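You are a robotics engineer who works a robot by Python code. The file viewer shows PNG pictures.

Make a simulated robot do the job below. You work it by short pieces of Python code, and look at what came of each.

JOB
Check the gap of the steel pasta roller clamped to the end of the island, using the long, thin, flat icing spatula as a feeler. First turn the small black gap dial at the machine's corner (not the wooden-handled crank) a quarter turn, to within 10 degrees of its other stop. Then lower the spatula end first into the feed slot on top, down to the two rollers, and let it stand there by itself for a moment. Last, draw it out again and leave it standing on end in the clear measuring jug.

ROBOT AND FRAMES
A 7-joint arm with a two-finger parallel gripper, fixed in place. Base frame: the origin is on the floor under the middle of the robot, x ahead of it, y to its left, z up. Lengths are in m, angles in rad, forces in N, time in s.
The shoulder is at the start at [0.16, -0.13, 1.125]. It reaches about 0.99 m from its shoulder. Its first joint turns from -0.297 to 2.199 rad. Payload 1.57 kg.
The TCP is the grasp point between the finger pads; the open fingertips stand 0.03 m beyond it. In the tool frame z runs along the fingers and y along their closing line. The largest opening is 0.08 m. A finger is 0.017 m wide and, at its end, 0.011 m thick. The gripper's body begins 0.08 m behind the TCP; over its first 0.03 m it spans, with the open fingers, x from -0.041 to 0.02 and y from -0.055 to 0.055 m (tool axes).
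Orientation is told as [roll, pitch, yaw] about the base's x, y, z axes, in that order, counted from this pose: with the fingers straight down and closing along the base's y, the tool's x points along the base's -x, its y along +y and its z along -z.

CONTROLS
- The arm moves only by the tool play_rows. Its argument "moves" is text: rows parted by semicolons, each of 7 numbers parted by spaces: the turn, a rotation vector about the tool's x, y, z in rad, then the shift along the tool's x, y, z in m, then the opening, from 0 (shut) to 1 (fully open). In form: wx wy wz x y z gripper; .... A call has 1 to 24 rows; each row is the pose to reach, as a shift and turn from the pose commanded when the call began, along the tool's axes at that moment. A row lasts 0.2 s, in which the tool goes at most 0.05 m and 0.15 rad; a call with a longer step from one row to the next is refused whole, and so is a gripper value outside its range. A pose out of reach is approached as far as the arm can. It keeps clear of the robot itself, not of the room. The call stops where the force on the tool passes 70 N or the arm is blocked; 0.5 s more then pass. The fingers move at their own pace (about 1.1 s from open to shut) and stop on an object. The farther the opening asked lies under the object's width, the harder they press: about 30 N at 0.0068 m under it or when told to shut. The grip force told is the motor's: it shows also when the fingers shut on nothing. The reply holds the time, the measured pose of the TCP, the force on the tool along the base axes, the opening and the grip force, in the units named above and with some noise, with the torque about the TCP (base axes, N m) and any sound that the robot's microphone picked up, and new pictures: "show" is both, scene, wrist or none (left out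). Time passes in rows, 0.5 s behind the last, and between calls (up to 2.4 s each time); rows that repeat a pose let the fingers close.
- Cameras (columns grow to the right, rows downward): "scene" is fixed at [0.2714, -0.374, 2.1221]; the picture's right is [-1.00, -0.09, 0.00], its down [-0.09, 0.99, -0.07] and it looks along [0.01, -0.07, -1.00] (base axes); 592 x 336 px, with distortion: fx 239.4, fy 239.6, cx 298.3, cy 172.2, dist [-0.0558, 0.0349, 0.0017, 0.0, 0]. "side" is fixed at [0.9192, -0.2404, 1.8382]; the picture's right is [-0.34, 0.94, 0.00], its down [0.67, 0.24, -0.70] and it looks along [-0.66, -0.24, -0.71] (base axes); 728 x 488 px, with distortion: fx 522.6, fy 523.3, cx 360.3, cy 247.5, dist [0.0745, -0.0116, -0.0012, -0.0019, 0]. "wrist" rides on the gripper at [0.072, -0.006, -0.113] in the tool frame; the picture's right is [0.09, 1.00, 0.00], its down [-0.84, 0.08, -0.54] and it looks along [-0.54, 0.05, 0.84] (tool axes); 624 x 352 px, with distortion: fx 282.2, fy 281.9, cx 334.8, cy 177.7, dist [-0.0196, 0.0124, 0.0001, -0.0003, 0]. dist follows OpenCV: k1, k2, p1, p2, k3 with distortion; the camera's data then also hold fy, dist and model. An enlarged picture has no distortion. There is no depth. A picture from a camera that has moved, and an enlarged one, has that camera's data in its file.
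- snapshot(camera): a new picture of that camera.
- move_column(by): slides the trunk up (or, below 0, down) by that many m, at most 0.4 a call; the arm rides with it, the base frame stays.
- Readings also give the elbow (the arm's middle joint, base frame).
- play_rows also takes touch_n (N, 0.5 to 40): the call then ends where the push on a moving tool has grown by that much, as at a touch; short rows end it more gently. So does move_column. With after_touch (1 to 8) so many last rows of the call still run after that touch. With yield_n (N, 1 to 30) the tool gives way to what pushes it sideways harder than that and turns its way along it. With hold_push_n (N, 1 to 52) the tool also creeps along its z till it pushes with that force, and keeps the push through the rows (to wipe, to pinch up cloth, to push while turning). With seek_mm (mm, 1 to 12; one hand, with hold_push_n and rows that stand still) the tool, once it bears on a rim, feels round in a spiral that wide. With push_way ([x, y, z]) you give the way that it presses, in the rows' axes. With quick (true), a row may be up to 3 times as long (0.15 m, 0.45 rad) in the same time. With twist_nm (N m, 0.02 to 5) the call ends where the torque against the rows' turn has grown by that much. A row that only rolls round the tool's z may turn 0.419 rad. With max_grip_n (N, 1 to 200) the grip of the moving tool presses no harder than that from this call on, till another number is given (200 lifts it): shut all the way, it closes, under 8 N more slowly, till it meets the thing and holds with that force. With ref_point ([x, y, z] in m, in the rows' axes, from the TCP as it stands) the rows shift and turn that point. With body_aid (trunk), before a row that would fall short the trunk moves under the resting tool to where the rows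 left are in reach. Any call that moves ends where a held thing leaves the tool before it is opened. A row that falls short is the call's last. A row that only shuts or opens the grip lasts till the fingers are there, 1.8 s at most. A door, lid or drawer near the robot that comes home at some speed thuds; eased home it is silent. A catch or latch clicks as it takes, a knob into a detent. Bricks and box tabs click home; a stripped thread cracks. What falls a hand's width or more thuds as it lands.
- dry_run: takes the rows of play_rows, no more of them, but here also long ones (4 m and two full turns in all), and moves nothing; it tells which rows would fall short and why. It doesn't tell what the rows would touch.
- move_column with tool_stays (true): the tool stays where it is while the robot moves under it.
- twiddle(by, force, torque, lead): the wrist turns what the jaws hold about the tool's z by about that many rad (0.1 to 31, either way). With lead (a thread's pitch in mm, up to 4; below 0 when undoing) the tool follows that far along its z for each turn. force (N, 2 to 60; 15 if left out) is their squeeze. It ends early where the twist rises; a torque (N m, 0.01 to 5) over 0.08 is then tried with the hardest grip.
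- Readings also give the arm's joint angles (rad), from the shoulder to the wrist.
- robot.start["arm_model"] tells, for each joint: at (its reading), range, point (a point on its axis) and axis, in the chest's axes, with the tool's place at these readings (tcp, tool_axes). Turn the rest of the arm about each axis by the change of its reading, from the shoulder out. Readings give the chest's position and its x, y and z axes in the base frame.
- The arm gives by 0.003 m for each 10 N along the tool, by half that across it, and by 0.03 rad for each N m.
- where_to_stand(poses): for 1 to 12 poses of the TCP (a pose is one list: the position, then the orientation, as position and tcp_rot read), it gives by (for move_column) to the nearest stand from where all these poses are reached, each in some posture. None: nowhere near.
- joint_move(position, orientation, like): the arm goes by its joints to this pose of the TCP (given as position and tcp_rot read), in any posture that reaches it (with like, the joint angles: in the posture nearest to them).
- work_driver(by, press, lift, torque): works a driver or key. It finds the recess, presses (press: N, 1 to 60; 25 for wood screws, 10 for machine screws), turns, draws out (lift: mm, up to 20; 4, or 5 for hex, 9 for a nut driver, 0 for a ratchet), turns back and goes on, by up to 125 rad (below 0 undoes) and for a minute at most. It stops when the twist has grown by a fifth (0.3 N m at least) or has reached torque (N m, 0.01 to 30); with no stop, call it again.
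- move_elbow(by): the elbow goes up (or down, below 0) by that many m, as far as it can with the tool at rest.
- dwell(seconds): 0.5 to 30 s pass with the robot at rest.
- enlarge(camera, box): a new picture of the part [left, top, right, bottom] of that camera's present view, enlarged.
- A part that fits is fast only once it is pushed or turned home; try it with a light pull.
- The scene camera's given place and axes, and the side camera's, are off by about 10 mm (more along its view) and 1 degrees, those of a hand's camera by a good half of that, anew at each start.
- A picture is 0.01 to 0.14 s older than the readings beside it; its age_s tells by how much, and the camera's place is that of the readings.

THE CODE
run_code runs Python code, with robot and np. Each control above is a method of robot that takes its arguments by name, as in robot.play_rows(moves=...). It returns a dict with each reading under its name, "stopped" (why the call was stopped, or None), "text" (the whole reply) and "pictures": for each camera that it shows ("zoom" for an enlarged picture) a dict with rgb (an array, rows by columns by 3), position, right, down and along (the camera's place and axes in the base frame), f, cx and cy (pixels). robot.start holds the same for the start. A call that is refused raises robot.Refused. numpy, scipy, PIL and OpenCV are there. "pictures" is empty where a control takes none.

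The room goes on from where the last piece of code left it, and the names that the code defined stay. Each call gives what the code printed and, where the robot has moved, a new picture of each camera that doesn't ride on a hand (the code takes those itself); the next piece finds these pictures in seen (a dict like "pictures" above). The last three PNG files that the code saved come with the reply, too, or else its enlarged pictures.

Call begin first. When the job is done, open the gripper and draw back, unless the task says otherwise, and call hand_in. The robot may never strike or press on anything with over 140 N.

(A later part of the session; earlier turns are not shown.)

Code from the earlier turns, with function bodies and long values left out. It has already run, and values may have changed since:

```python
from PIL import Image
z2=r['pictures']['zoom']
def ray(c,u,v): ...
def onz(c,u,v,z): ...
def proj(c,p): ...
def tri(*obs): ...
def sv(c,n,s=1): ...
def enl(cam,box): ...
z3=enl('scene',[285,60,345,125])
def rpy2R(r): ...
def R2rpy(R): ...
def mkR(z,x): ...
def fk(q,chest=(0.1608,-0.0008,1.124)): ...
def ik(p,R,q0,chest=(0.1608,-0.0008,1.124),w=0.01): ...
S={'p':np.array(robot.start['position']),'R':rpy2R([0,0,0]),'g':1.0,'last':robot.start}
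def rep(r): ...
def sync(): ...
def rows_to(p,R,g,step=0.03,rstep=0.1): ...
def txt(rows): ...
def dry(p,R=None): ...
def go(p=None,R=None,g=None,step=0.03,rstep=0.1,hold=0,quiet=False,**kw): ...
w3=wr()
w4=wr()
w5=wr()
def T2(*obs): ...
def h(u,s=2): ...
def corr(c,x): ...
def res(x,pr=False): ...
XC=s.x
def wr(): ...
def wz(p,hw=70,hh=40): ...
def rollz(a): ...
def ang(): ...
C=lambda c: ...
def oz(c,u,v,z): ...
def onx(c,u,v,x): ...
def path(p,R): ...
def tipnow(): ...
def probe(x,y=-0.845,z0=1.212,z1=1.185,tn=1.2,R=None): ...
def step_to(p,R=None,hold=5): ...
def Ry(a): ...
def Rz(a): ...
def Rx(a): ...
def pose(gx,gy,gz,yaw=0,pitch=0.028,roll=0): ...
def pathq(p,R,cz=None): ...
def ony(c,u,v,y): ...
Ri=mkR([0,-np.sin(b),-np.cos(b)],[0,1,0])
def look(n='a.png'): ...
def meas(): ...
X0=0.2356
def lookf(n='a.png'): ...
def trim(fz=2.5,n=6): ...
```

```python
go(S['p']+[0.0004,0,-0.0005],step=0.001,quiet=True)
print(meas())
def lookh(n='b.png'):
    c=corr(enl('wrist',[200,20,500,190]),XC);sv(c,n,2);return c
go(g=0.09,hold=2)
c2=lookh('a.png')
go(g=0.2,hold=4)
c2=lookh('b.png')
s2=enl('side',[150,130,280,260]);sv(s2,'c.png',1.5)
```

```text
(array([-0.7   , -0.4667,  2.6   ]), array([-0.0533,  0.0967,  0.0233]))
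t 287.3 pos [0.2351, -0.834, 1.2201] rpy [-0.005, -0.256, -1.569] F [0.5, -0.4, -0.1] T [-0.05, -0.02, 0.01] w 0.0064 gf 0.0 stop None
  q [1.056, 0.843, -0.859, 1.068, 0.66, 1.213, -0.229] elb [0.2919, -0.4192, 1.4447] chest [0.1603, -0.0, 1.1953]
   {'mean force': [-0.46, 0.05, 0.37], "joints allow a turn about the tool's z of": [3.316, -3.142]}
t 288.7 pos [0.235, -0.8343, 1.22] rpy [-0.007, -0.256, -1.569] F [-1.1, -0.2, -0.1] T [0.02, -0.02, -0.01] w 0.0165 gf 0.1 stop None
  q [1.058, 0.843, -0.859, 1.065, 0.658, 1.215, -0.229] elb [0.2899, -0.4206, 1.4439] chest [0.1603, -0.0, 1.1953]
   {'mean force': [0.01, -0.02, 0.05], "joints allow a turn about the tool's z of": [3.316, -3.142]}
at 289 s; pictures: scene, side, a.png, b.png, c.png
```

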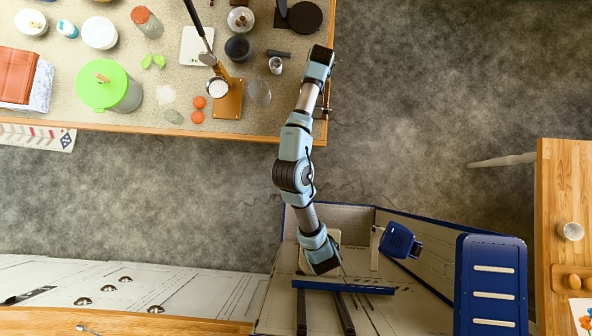

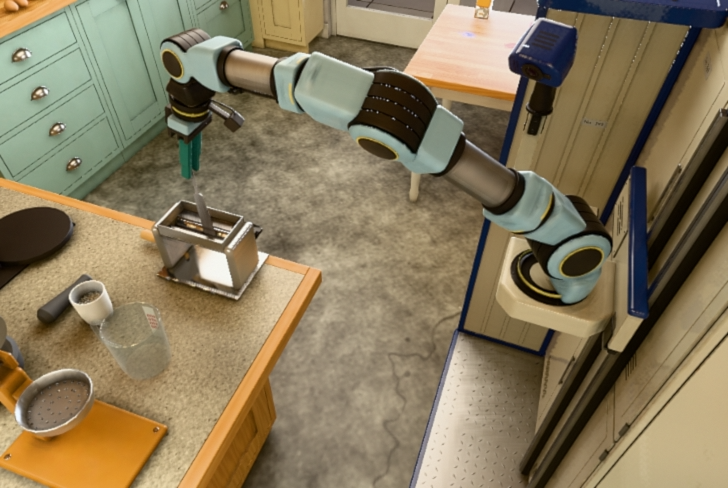

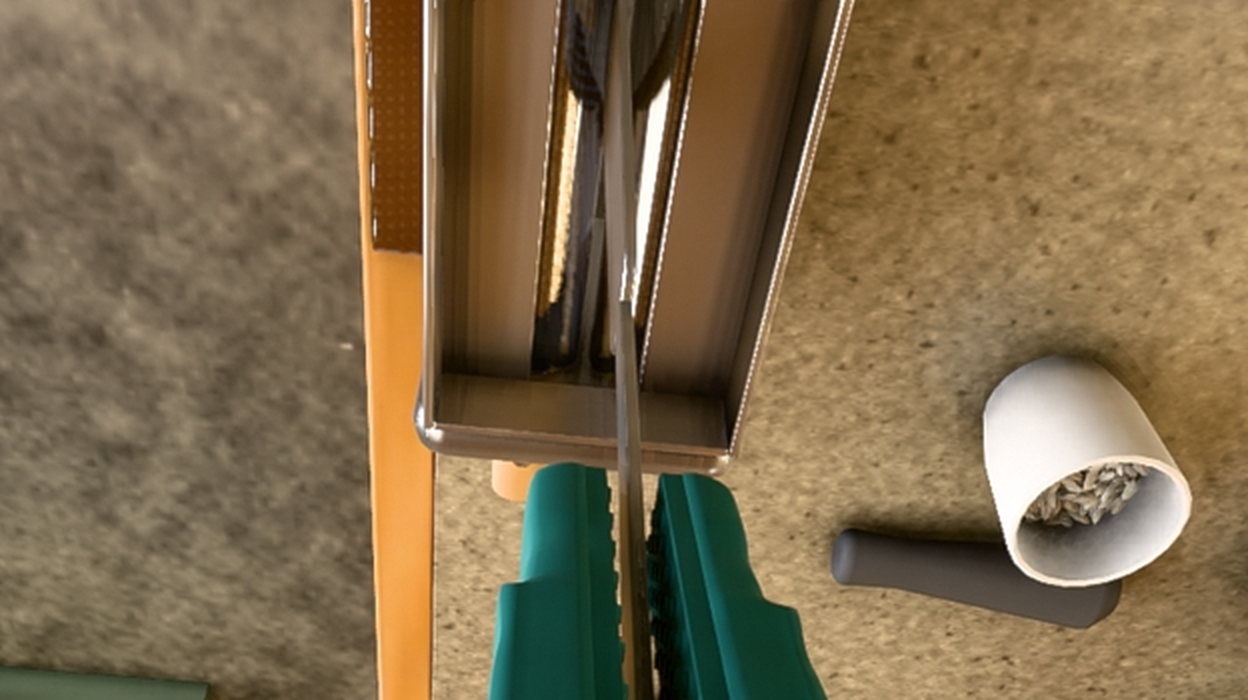

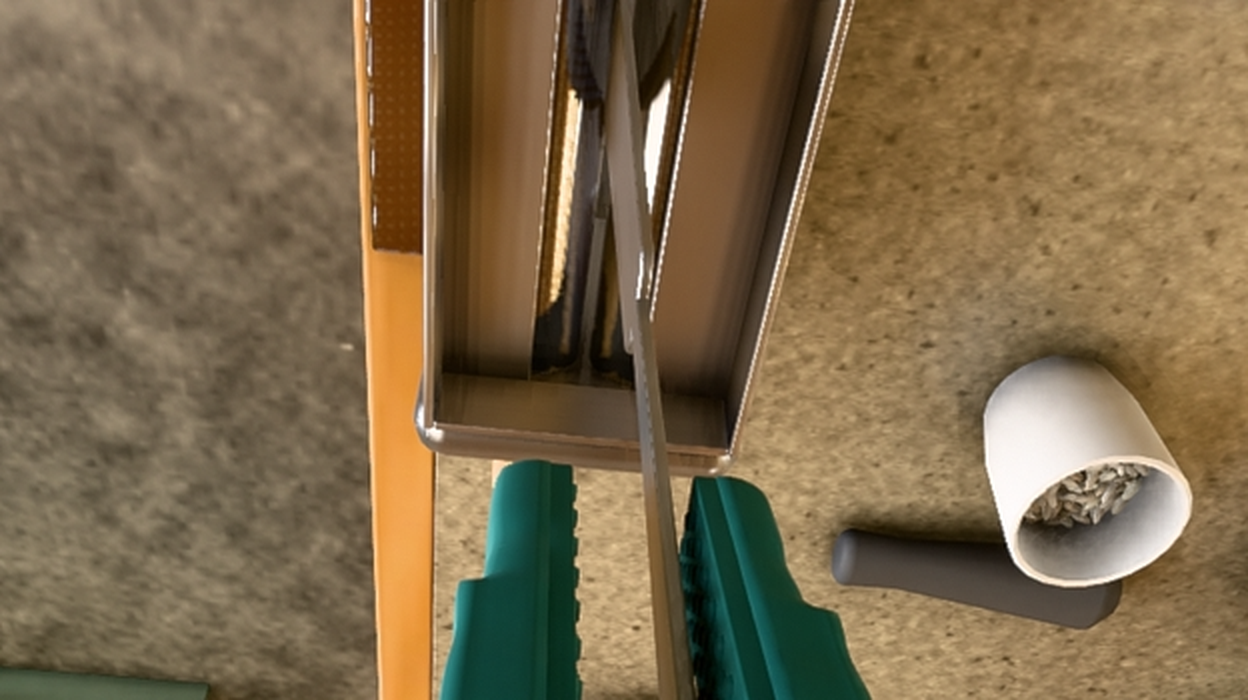

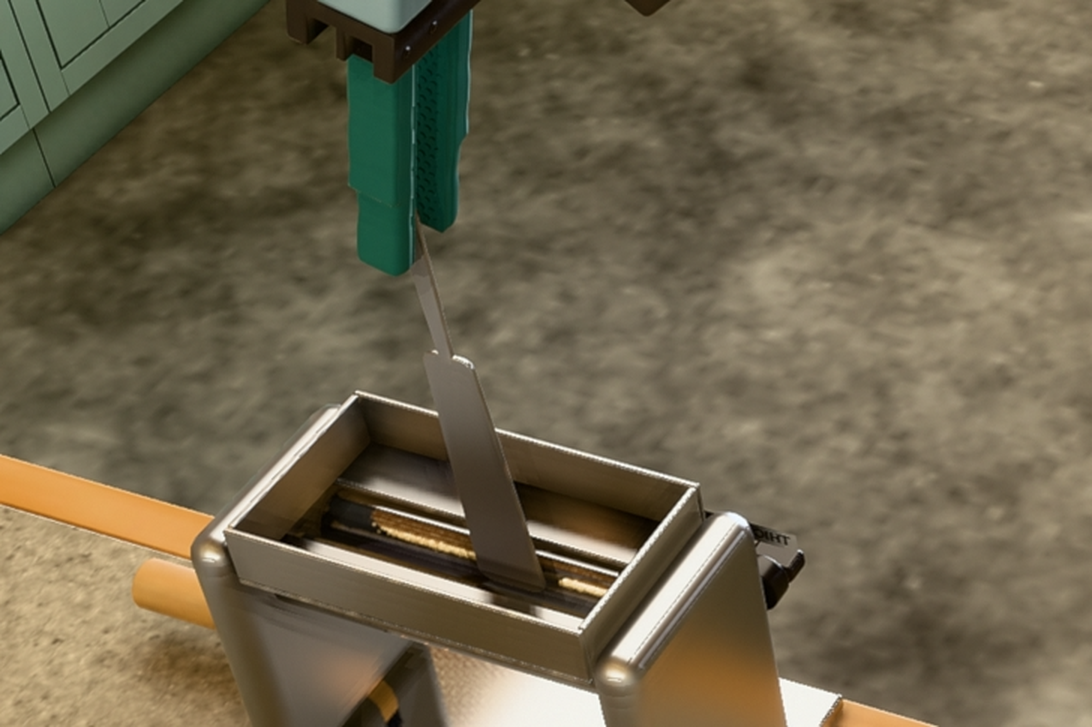

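```python
from PIL import ImageDraw
def strip(ims,n,labels=None,cols=None,s=1):
    cols=cols or len(ims);H,W=ims[0].shape[:2];rows=(len(ims)+cols-1)//cols
    out=Image.new('RGB',(W*cols,H*rows))
    for i,a in enumerate(ims):
        im=Image.fromarray(np.ascontiguousarray(a))
        if labels: ImageDraw.Draw(im).text((3,3),str(labels[i]),fill=(255,255,0))
        out.paste(im,(W*(i%cols),H*(i//cols)))
    if s!=1: out=out.resize((int(out.width*s),int(out.height*s)),Image.LANCZOS)
    out.save(n)
def crop():
    return enl('wrist',[200,20,500,190])['rgb'][:,225:405]
ims=[];lab=[];pbase=S['p'].copy()
for dx in (-0.004,-0.006,-0.008,-0.010,-0.012,-0.014,-0.016):
    r=go(pbase+[dx,0,0],step=0.0005,hold=4,quiet=True)
    ims.append(crop());lab.append('%.4f'%r['position'][0])
strip(ims,'a.png',lab)
```

```text
at 303 s; pictures: scene, side, a.png
```

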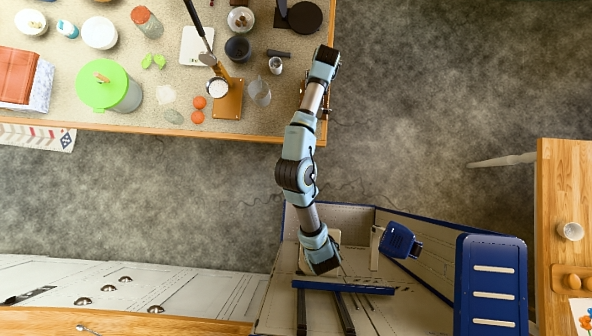

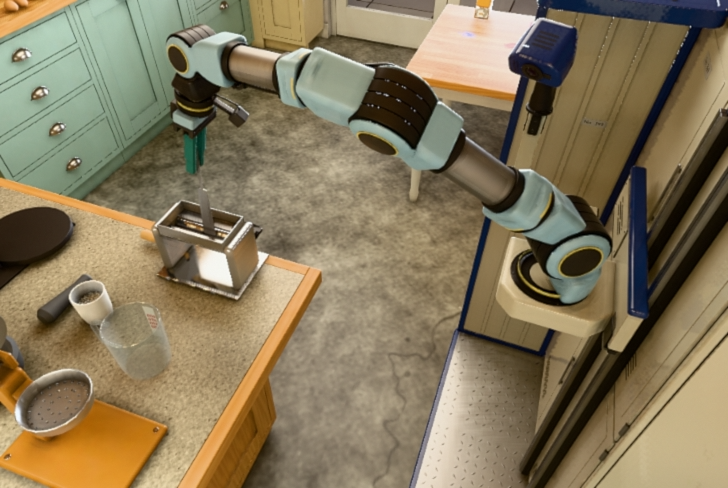

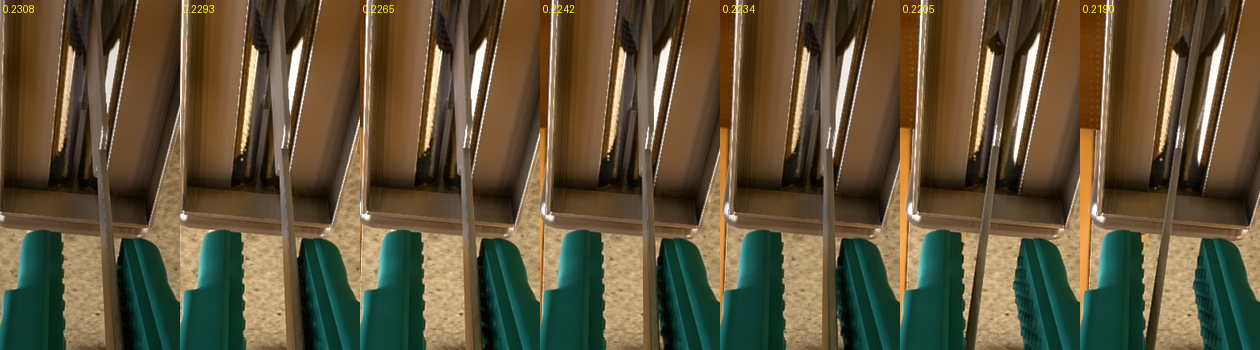

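```python
def mov(x,step=0.0007):
    for i in range(3):
        e=x-S['last']['position'][0]
        if i and abs(e)<0.0005: break
        r=go(S['p']+[e,0,0],step=step,hold=2,quiet=True)
    return S['last']['position'][0]
ims=[];lab=[]
mov(0.229)
for xt in (0.2305,0.2320,0.2290):
    go(g=0.065,hold=3,quiet=True)
    x=mov(xt);robot.dwell(seconds=1.0)
    ims.append(crop());lab.append('%.4f w%.4f'%(x,S['last']['grip_width']))
    r=go(g=0.2,hold=5,quiet=True)
    ims.append(crop());lab.append('%.4f open'%r['position'][0])
strip(ims,'a.png',lab)
s2=enl('side',[150,130,280,260]);sv(s2,'c.png',1.5)
```

```text
at 325 s; pictures: scene, side, a.png, c.png
```

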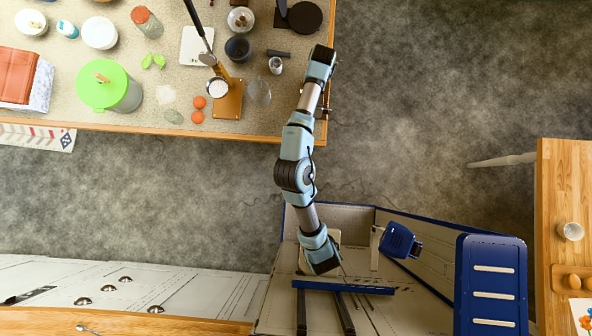

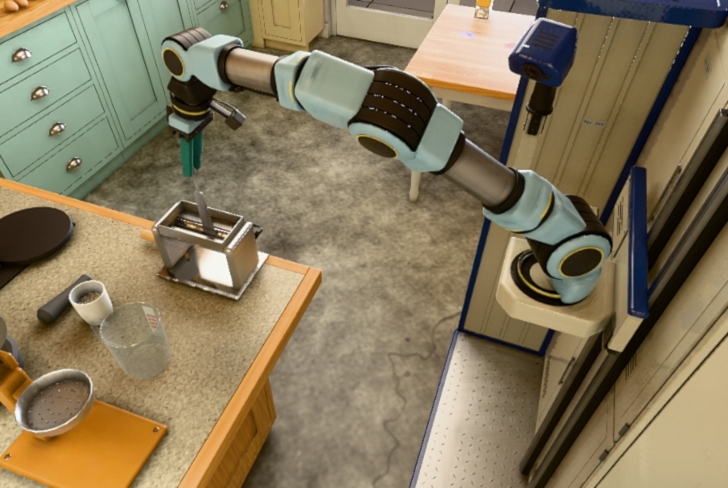

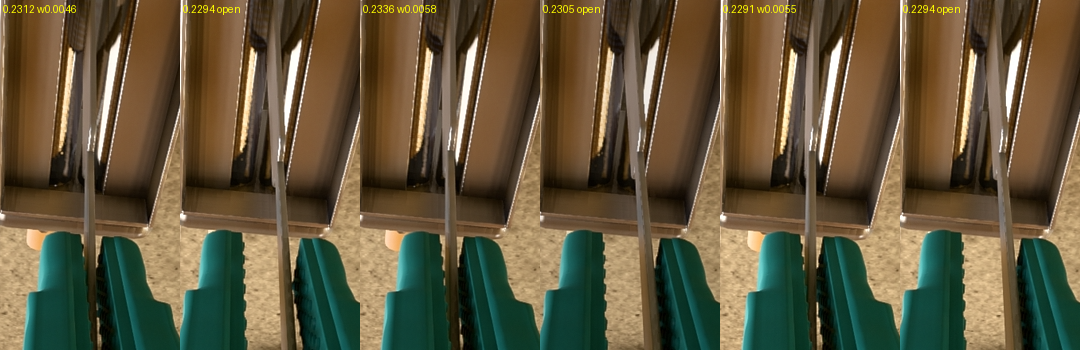

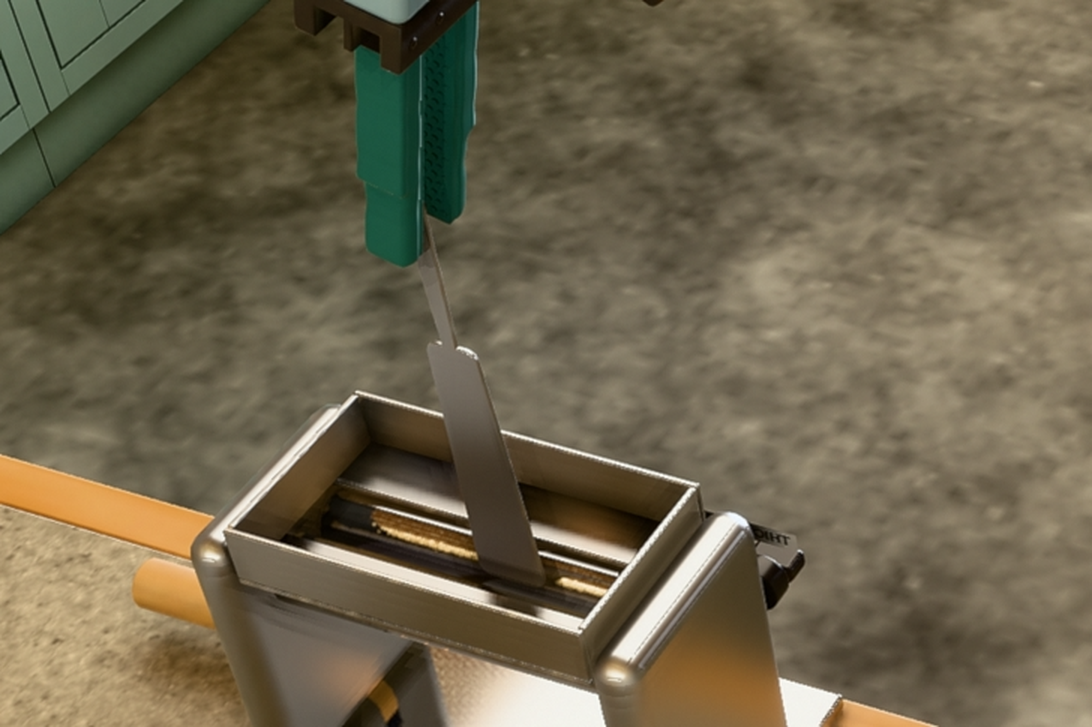

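```python
def crop2():
    return enl('wrist',[290,110,410,178])['rgb'][:,180:450]
ims=[crop2()];lab=['%.4f'%S['last']['position'][0]];pbase=S['p'].copy()
for dx in (0.001,0.002,0.003,0.005,0.007):
    r=go(pbase+[dx,0,0],step=0.0003,hold=6,quiet=True)
    ims.append(crop2());lab.append('%.4f'%r['position'][0])
strip(ims,'a.png',lab,cols=3,s=1.3)
c1=lookf('b.png')
```

```text
at 337 s; pictures: scene, side, a.png, b.png
```

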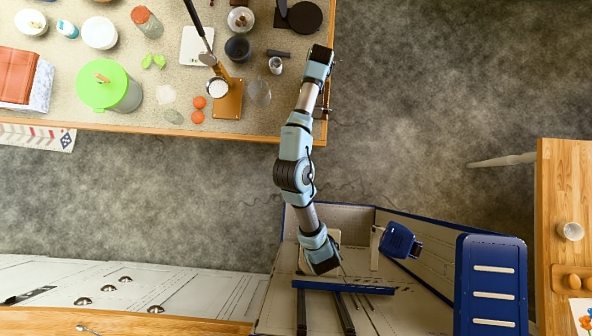

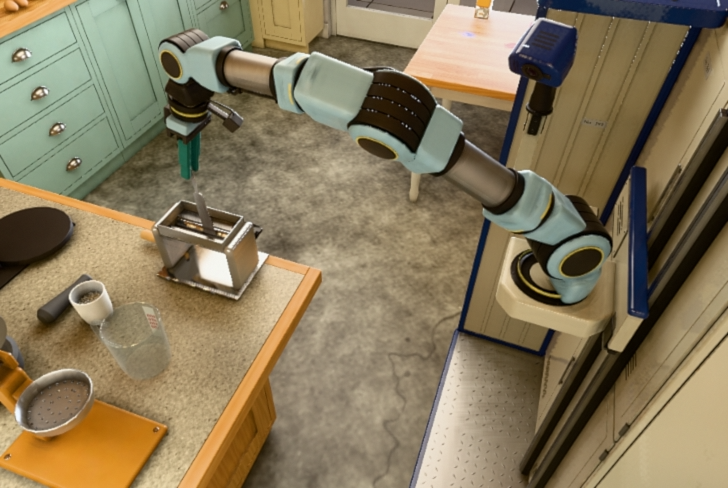

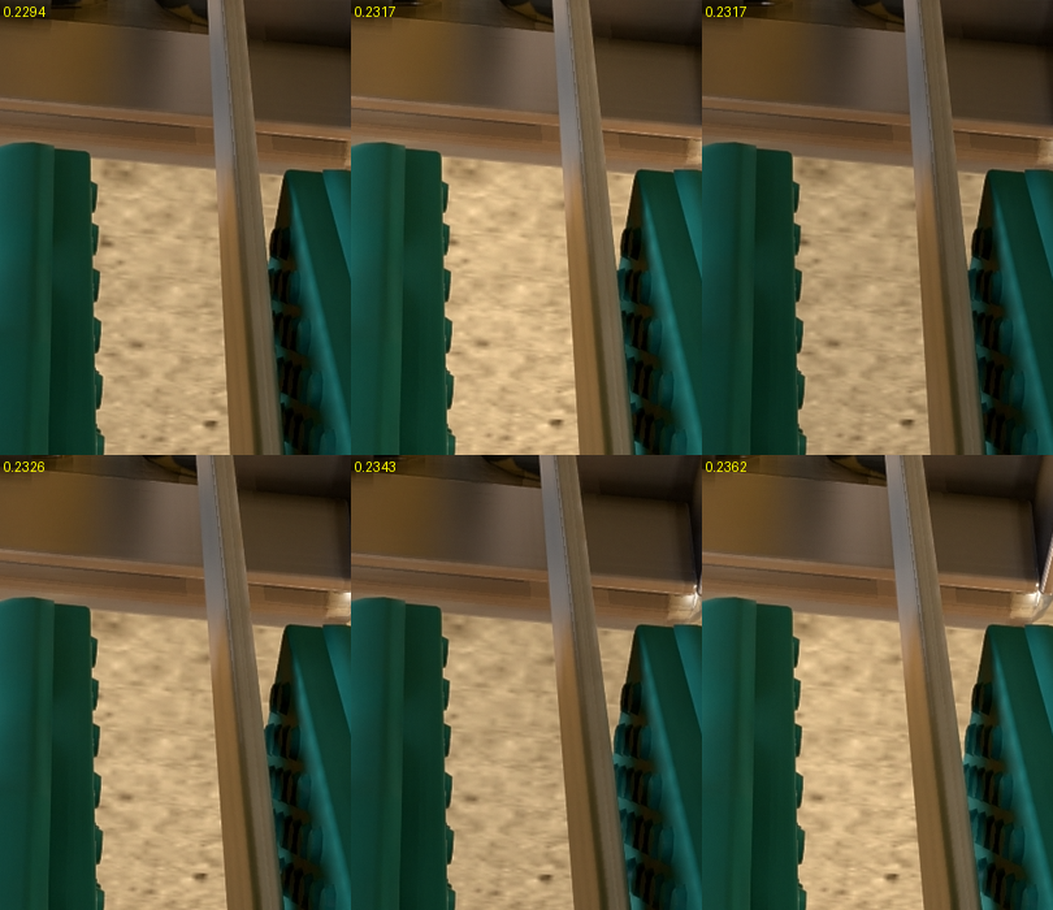

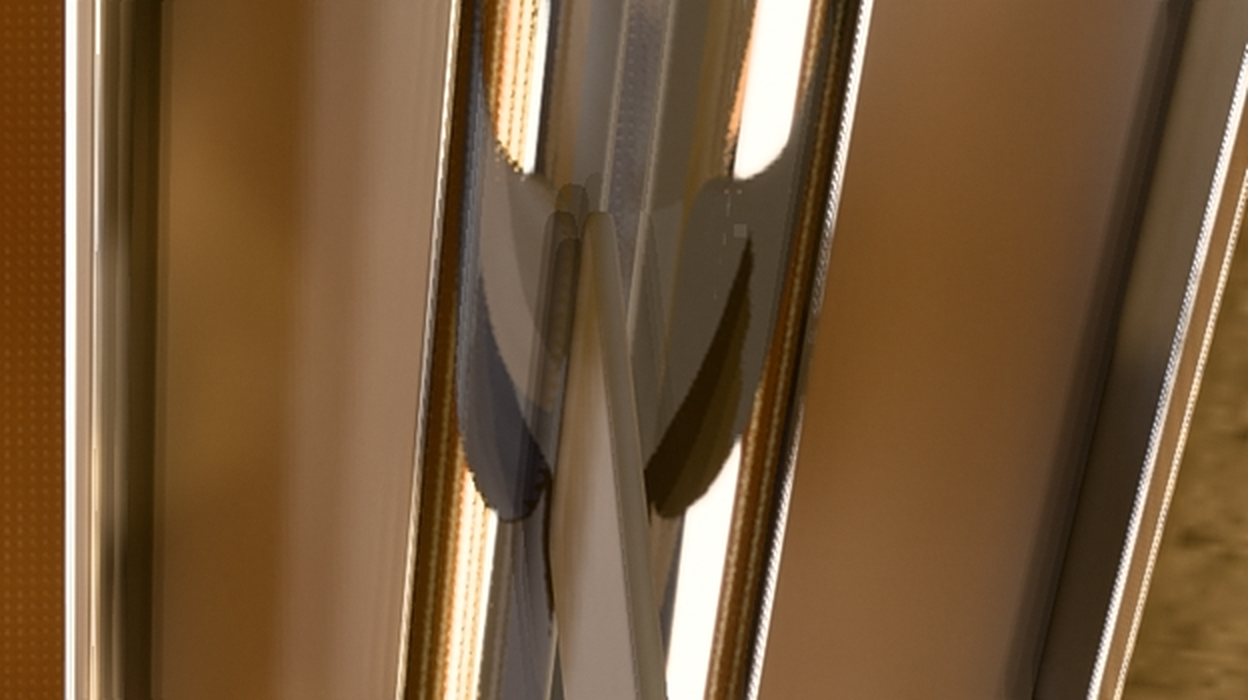

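```python
s4=enl('side',[178,205,228,245]);sv(s4,'c.png',1.5)
mov(0.2328)
go(g=0.0,hold=4,max_grip_n=30)
go(S['p']+[0,0,0.012],step=0.002,hold=2)
c1=lookf('b.png')
LOG=[]
def column(x,y=-0.835,R=None,ztop=1.232,zbot=1.205,fmax=1.5,dz=0.0008):
    R=Ri if R is None else R
    go([S['p'][0],S['p'][1],ztop],step=0.003,quiet=True)
    go([x,y,ztop],R,step=0.002,quiet=True)
    z=ztop;out=[]
    while z>zbot:
        z-=dz
        r=go([x,y,z],step=0.002,hold=2,quiet=True)
        t=tipnow();F=r['mean force'];T=r['torque']
        out.append((t[0],t[2],F[0],F[2],T[0],T[1]))
        if F[2]>fmax or abs(T[1])>0.3: break
    LOG.append(np.array(out));return out
for x in np.arange(0.228,0.2425,0.002):
    o=column(x)
    print('x',round(x,4),' | '.join('%.4f %.4f Fz%.1f Ty%.2f'%(a[0],a[1],a[3],a[5]) for a in o[-5:]))
```

```text
t 341.7 pos [0.2338, -0.8341, 1.2201] rpy [-0.005, -0.252, -1.569] F [1.3, -0.5, 0.8] T [0.0, -0.05, 0.01] w 0.0031 gf 30.1 stop None
  q [1.068, 0.843, -0.843, 1.056, 0.648, 1.218, -0.223] elb [0.2884, -0.4243, 1.4441] chest [0.1603, -0.0, 1.1953]
   {'mean force': [0.1, 0.03, 0.23], "joints allow a turn about the tool's z of": [3.316, -3.142]}
t 343.6 pos [0.2322, -0.8347, 1.2303] rpy [-0.005, -0.251, -1.57] F [-0.4, 0.2, -0.5] T [-0.04, -0.01, -0.02] w 0.0031 gf 30.1 stop None
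  q [1.075, 0.836, -0.845, 1.031, 0.639, 1.244, -0.215] elb [0.2842, -0.4222, 1.4456] chest [0.1603, -0.0001, 1.1953]
   {'mean force': [0.29, -0.18, -0.58], "joints allow a turn about the tool's z of": [3.316, -3.142]}
x 0.228 0.2277 1.0276 Fz-0.1 Ty-0.01 | 0.2267 1.0277 Fz-0.5 Ty-0.01 | 0.2267 1.0270 Fz-0.4 Ty0.00 | 0.2268 1.0262 Fz-0.5 Ty-0.01 | 0.2270 1.0262 Fz1.7 Ty0.01
x 0.23 0.2287 1.0261 Fz-0.7 Ty0.04 | 0.2271 1.0263 Fz-0.5 Ty0.03 | 0.2281 1.0256 Fz0.0 Ty0.03 | 0.2282 1.0255 Fz-0.4 Ty0.01 | 0.2283 1.0254 Fz2.4 Ty0.01
x 0.232 0.2303 1.0270 Fz-0.2 Ty0.00 | 0.2302 1.0249 Fz-0.2 Ty-0.03 | 0.2320 1.0245 Fz-0.2 Ty0.00 | 0.2298 1.0248 Fz0.2 Ty-0.02 | 0.2300 1.0246 Fz1.7 Ty-0.01
x 0.234 0.2317 1.0237 Fz0.0 Ty0.01 | 0.2326 1.0220 Fz-0.2 Ty-0.01 | 0.2337 1.0209 Fz-0.3 Ty-0.02 | 0.2325 1.0220 Fz-0.0 Ty-0.03 | 0.2328 1.0219 Fz2.3 Ty0.01
x 0.236 0.2356 1.0217 Fz-0.2 Ty-0.01 | 0.2339 1.0208 Fz-0.8 Ty0.00 | 0.2340 1.0209 Fz-0.3 Ty-0.01 | 0.2343 1.0193 Fz-0.8 Ty0.07 | 0.2339 1.0191 Fz1.9 Ty0.05
x 0.238 0.2366 1.0250 Fz-0.7 Ty-0.01 | 0.2365 1.0227 Fz-0.2 Ty0.06 | 0.2353 1.0229 Fz-0.3 Ty0.17 | 0.2354 1.0229 Fz-0.0 Ty0.16 | 0.2347 1.0201 Fz0.1 Ty0.37
x 0.24 0.2390 1.0263 Fz-0.7 Ty0.03 | 0.2388 1.0260 Fz-0.2 Ty0.00 | 0.2388 1.0261 Fz-0.7 Ty-0.03 | 0.2367 1.0250 Fz0.2 Ty0.20 | 0.2366 1.0226 Fz-0.3 Ty0.42
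x 0.242 0.2410 1.0301 Fz-0.8 Ty0.02 | 0.2404 1.0280 Fz-0.6 Ty0.01 | 0.2413 1.0275 Fz-0.7 Ty-0.01 | 0.2402 1.0257 Fz-0.6 Ty0.13 | 0.2385 1.0258 Fz0.0 Ty0.31
at 420 s; pictures: scene, side, c.png, b.png
```

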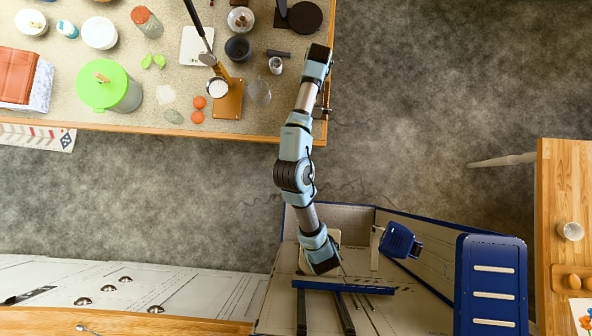

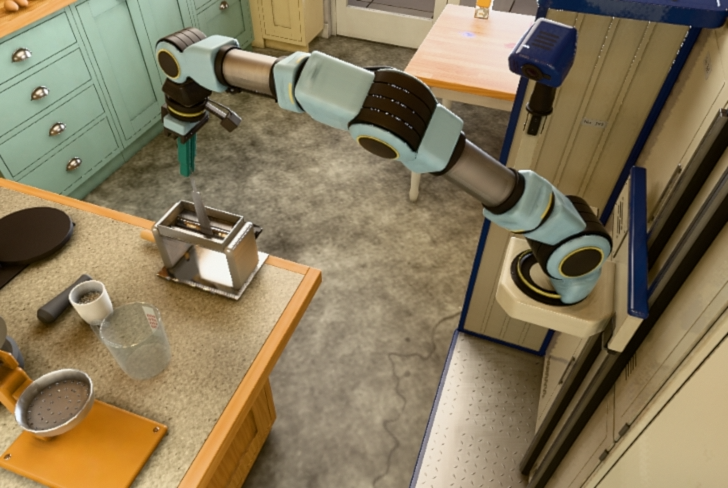

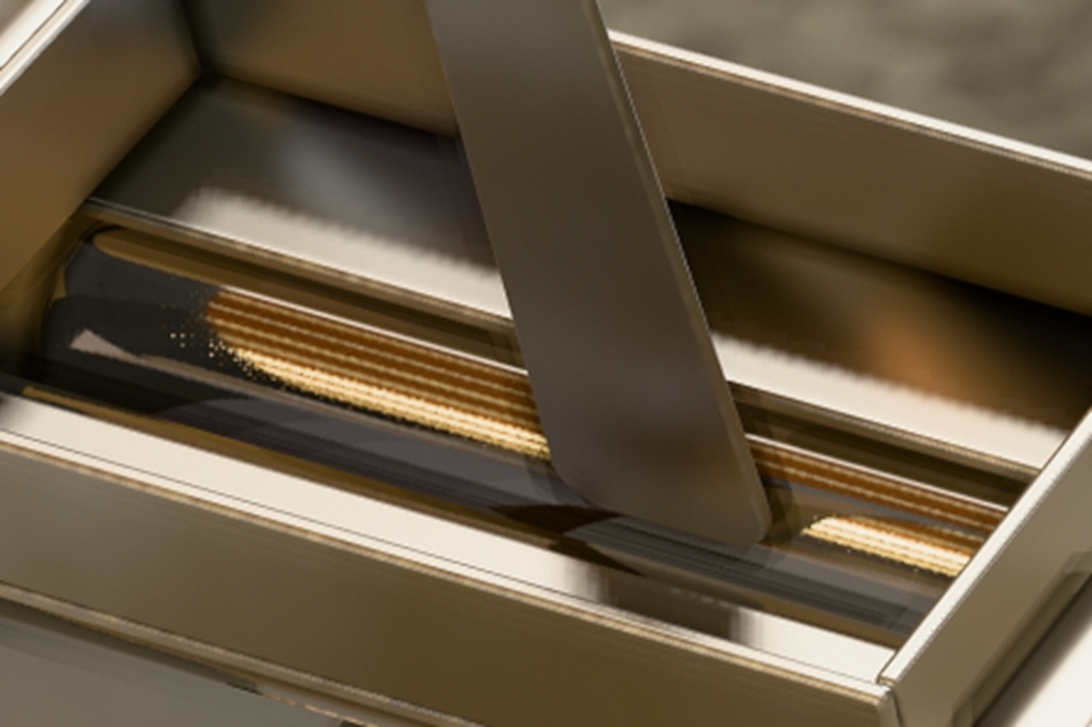

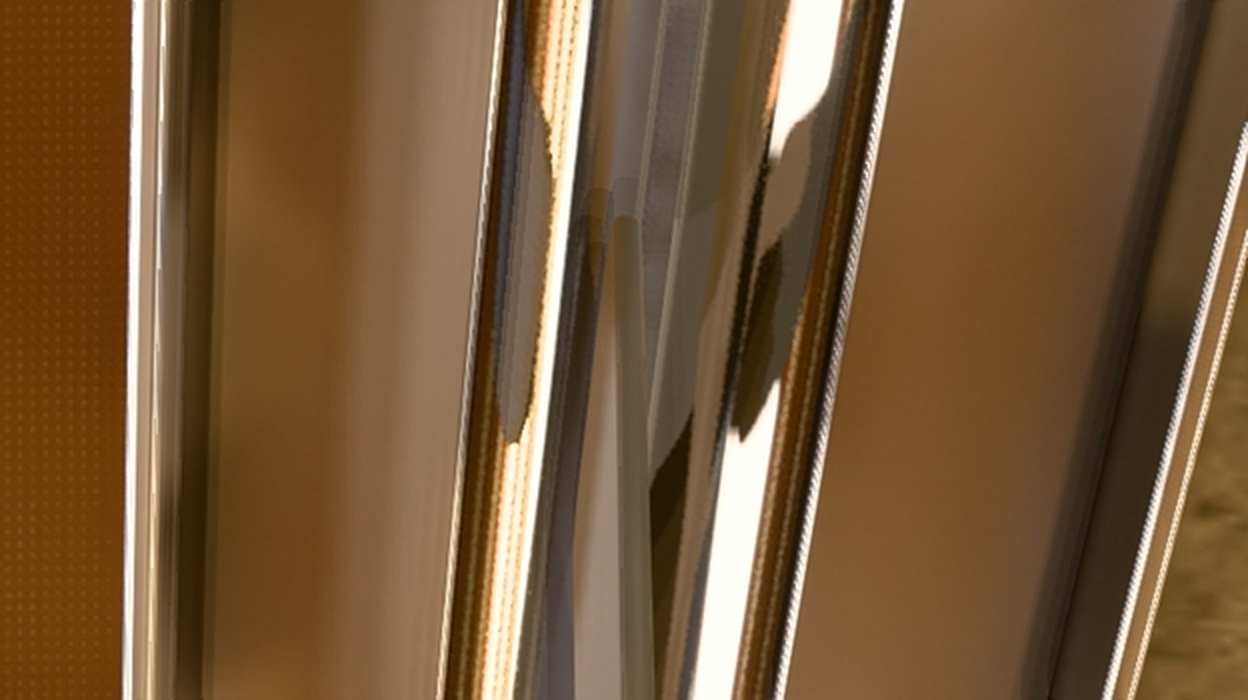

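```python
k0=enl('side',[130,205,190,265])
o=column(0.2365,fmax=2.5,dz=0.001)
print(np.round(o[-4:],4))
p0=S['p'].copy()
for i in range(1,9):
    r=step_to(p0+[0,0,-0.0008*i],hold=4)
    if r['mean force'][2]>14: break
k1=enl('side',[130,205,190,265])
strip([k0['rgb'],k1['rgb']],'a.png')
c1=lookf('b.png')
```

```text
[[ 0.2365  1.0205 -0.77   -0.26   -0.02    0.17  ]
 [ 0.2341  1.0205 -1.44    0.04   -0.01    0.22  ]
 [ 0.2346  1.0207 -1.78   -0.41   -0.05    0.29  ]
 [ 0.235   1.0191 -1.41    0.07   -0.03    0.32  ]]
cmd [ 0.2365 -0.835   1.2202] tcp [0.2363, -0.8358, 1.2174] tip [ 0.235  -0.8375  1.019 ] F [-1.38, 0.19, 2.28] T [0.07, 0.29, -0.02] w 0.0031
cmd [ 0.2365 -0.835   1.2194] tcp [0.2363, -0.8358, 1.2174] tip [ 0.235  -0.8375  1.019 ] F [-1.35, -0.36, 2.57] T [0.07, 0.22, 0.01] w 0.0031
cmd [ 0.2365 -0.835   1.2186] tcp [0.2357, -0.8354, 1.2167] tip [ 0.2338 -0.8383  1.0183] F [-1.8, -0.15, 4.52] T [-0.02, 0.33, 0.01] w 0.0031
cmd [ 0.2365 -0.835   1.2178] tcp [0.2353, -0.8357, 1.2166] tip [ 0.2336 -0.838   1.0182] F [-1.24, 0.08, 6.59] T [0.06, 0.35, -0.02] w 0.0031
cmd [ 0.2365 -0.835   1.217 ] tcp [0.2353, -0.8357, 1.2166] tip [ 0.2336 -0.838   1.0182] F [-1.75, 0.25, 6.26] T [0.08, 0.33, 0.03] w 0.0031
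cmd [ 0.2365 -0.835   1.2162] tcp [0.2351, -0.8373, 1.2166] tip [ 0.2338 -0.8396  1.0182] F [-1.62, 0.43, 7.84] T [0.09, 0.3, 0.0] w 0.0031
cmd [ 0.2365 -0.835   1.2154] tcp [0.236, -0.8359, 1.217] tip [ 0.2343 -0.8388  1.0186] F [-1.66, -0.17, 10.12] T [0.06, 0.32, 0.01] w 0.0031
cmd [ 0.2365 -0.835   1.2146] tcp [0.2356, -0.836, 1.2169] tip [ 0.2343 -0.8385  1.0185] F [-1.24, -0.04, 11.79] T [0.07, 0.25, 0.0] w 0.0031
at 440 s; pictures: scene, side, a.png, b.png
```

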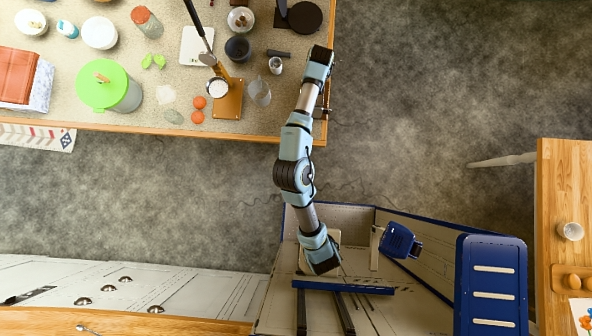

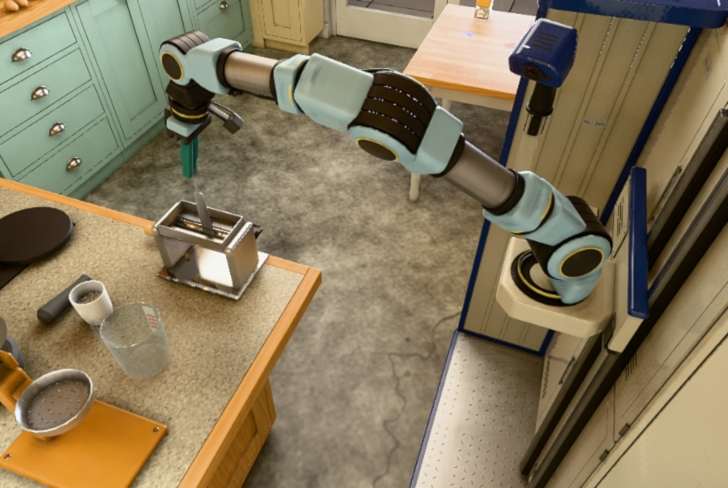

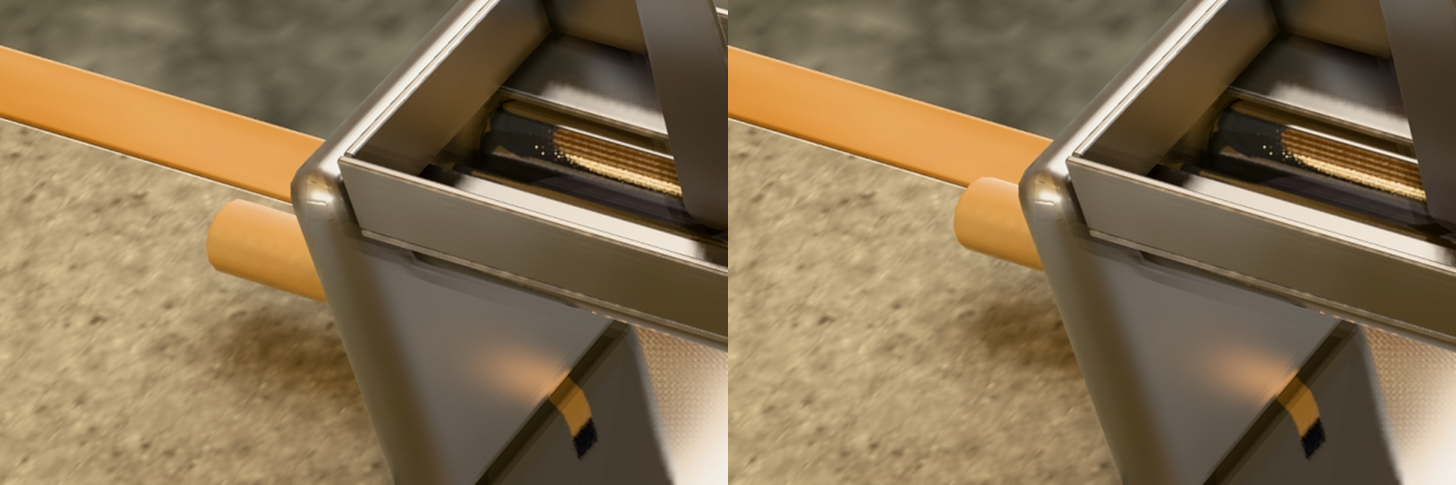

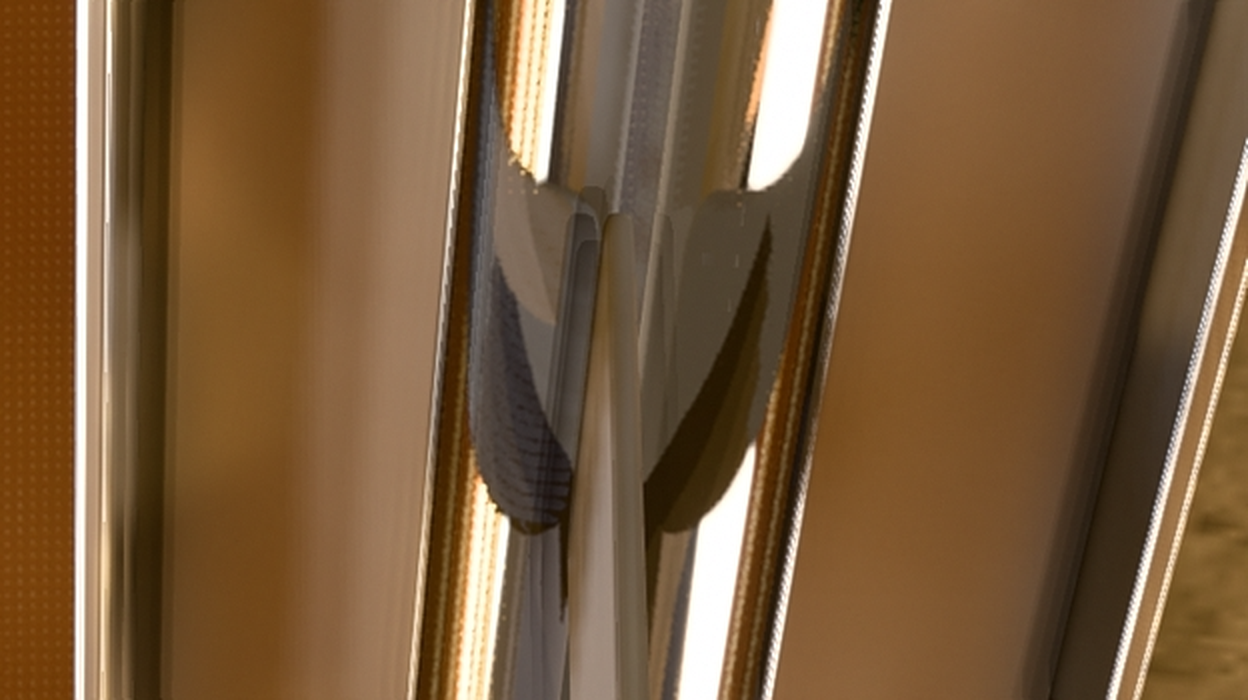

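```python
for i in range(1,9):
    r=step_to(p0+[-0.002,0,-0.0064+0.0012*i],hold=3)
go(S['p']+[0,0,0.008],step=0.002)
k2=enl('side',[130,180,330,360])
A=z2['rgb'][100:220,100:220];B=k2['rgb'][100:220,100:220]
strip([A,B],'a.png',s=5)
```

```text
cmd [ 0.2345 -0.835   1.2158] tcp [0.2335, -0.8374, 1.217] tip [ 0.2333 -0.8393  1.0186] F [0.13, 0.14, 9.9] T [0.13, 0.01, 0.03] w 0.0031
cmd [ 0.2345 -0.835   1.217 ] tcp [0.2337, -0.8376, 1.2171] tip [ 0.2335 -0.8395  1.0187] F [-0.6, -0.14, 8.23] T [0.09, 0.02, -0.03] w 0.0031
cmd [ 0.2345 -0.835   1.2182] tcp [0.2338, -0.8378, 1.2172] tip [ 0.2334 -0.8397  1.0188] F [-0.5, 0.09, 6.26] T [0.05, 0.08, 0.01] w 0.0031
cmd [ 0.2345 -0.835   1.2194] tcp [0.2345, -0.8381, 1.2166] tip [ 0.2341 -0.84    1.0182] F [-0.22, -0.31, 4.58] T [0.06, 0.07, 0.03] w 0.0031
cmd [ 0.2345 -0.835   1.2206] tcp [0.2338, -0.8362, 1.2176] tip [ 0.2342 -0.8389  1.0192] F [0.0, 0.04, 2.61] T [-0.03, 0.0, 0.0] w 0.0031
cmd [ 0.2345 -0.835   1.2218] tcp [0.234, -0.8359, 1.2176] tip [ 0.234  -0.8378  1.0192] F [-0.25, -0.28, -0.26] T [0.0, 0.02, 0.01] w 0.0031
cmd [ 0.2345 -0.835   1.223 ] tcp [0.2331, -0.8372, 1.2189] tip [ 0.2331 -0.8391  1.0205] F [0.12, -0.03, -0.41] T [-0.02, 0.0, 0.0] w 0.0031
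cmd [ 0.2345 -0.835   1.2242] tcp [0.2348, -0.8371, 1.2206] tip [ 0.2348 -0.839   1.0222] F [-0.24, 0.0, -0.46] T [0.0, 0.0, 0.01] w 0.0031
t 450.3 pos [0.2345, -0.8359, 1.2278] rpy [0.0, -0.255, -1.571] F [-0.7, 0.2, 0.0] T [0.04, -0.01, 0.01] w 0.0031 gf 30.0 stop None
  q [1.075, 0.838, -0.845, 1.033, 0.648, 1.237, -0.216] elb [0.2825, -0.4238, 1.4454] chest [0.1604, -0.0013, 1.1932]
   {"joints allow a turn about the tool's z of": [3.316, -3.142]}
at 450 s; pictures: scene, side, a.png
```

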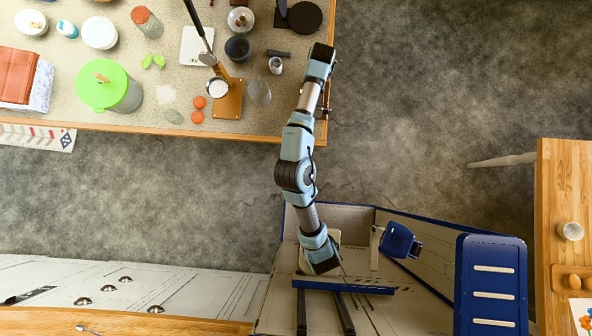

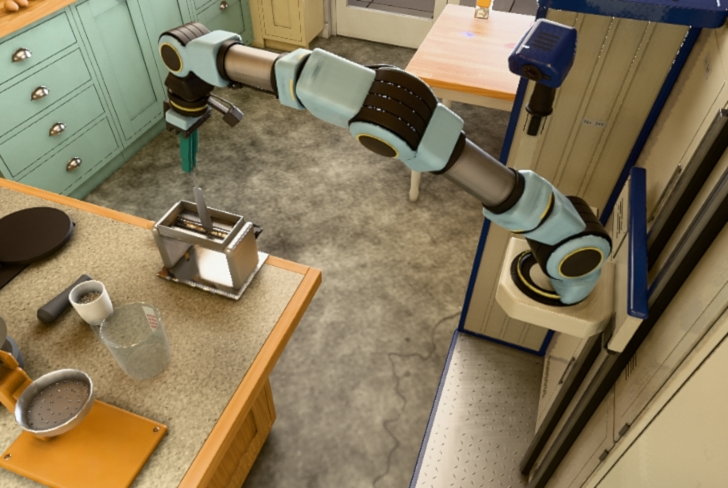

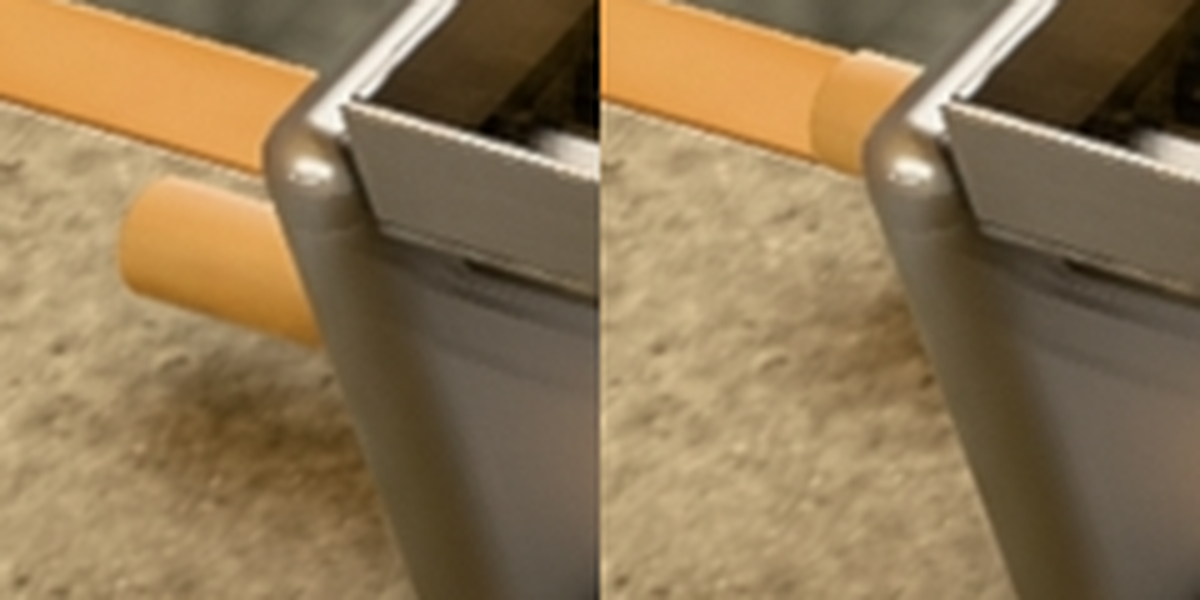

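```python
go([0.235,-0.835,1.29],step=0.006,quiet=True)
k3=enl('side',[130,180,330,360])
go([0.33,-0.74,1.30],step=0.02)
robot.dwell(seconds=3)
k4=enl('side',[130,180,330,360])
strip([a['rgb'][100:220,100:220] for a in(z2,k2,k3,k4)],'a.png',s=2.5)
k5=enl('scene',[285,60,345,125]);k6=enl('scene',[295,50,340,85])
strip([z3['rgb'][:170,200:420],k5['rgb'][:170,200:420]],'b.png',s=2.8)
print('start handle',T2((C(w3),1005,260),(C(w4),1088,297),(C(w5),1200,357)),T2((C(w3),930,255),(C(w4),1000,294),(C(w5),1088,350)))
```

```text
t 454.7 pos [0.3297, -0.7433, 1.2965] rpy [-0.01, -0.251, -1.569] F [0.8, 0.3, 0.3] T [0.01, 0.02, -0.01] w 0.0031 gf 30.3 stop None
  q [0.737, 0.634, -0.951, 1.244, 0.51, 1.251, -0.051] elb [0.3311, -0.3287, 1.5052] chest [0.1604, -0.0011, 1.1932]
   {"joints allow a turn about the tool's z of": [3.316, -3.316]}
start handle (array([ 0.2186, -1.0519,  0.9356]), [0.0007, 0.001, 0.0016]) (array([ 0.2201, -0.997 ,  0.932 ]), [0.0075, 0.0044, 0.0041])
at 458 s; pictures: scene, side, a.png, b.png
```

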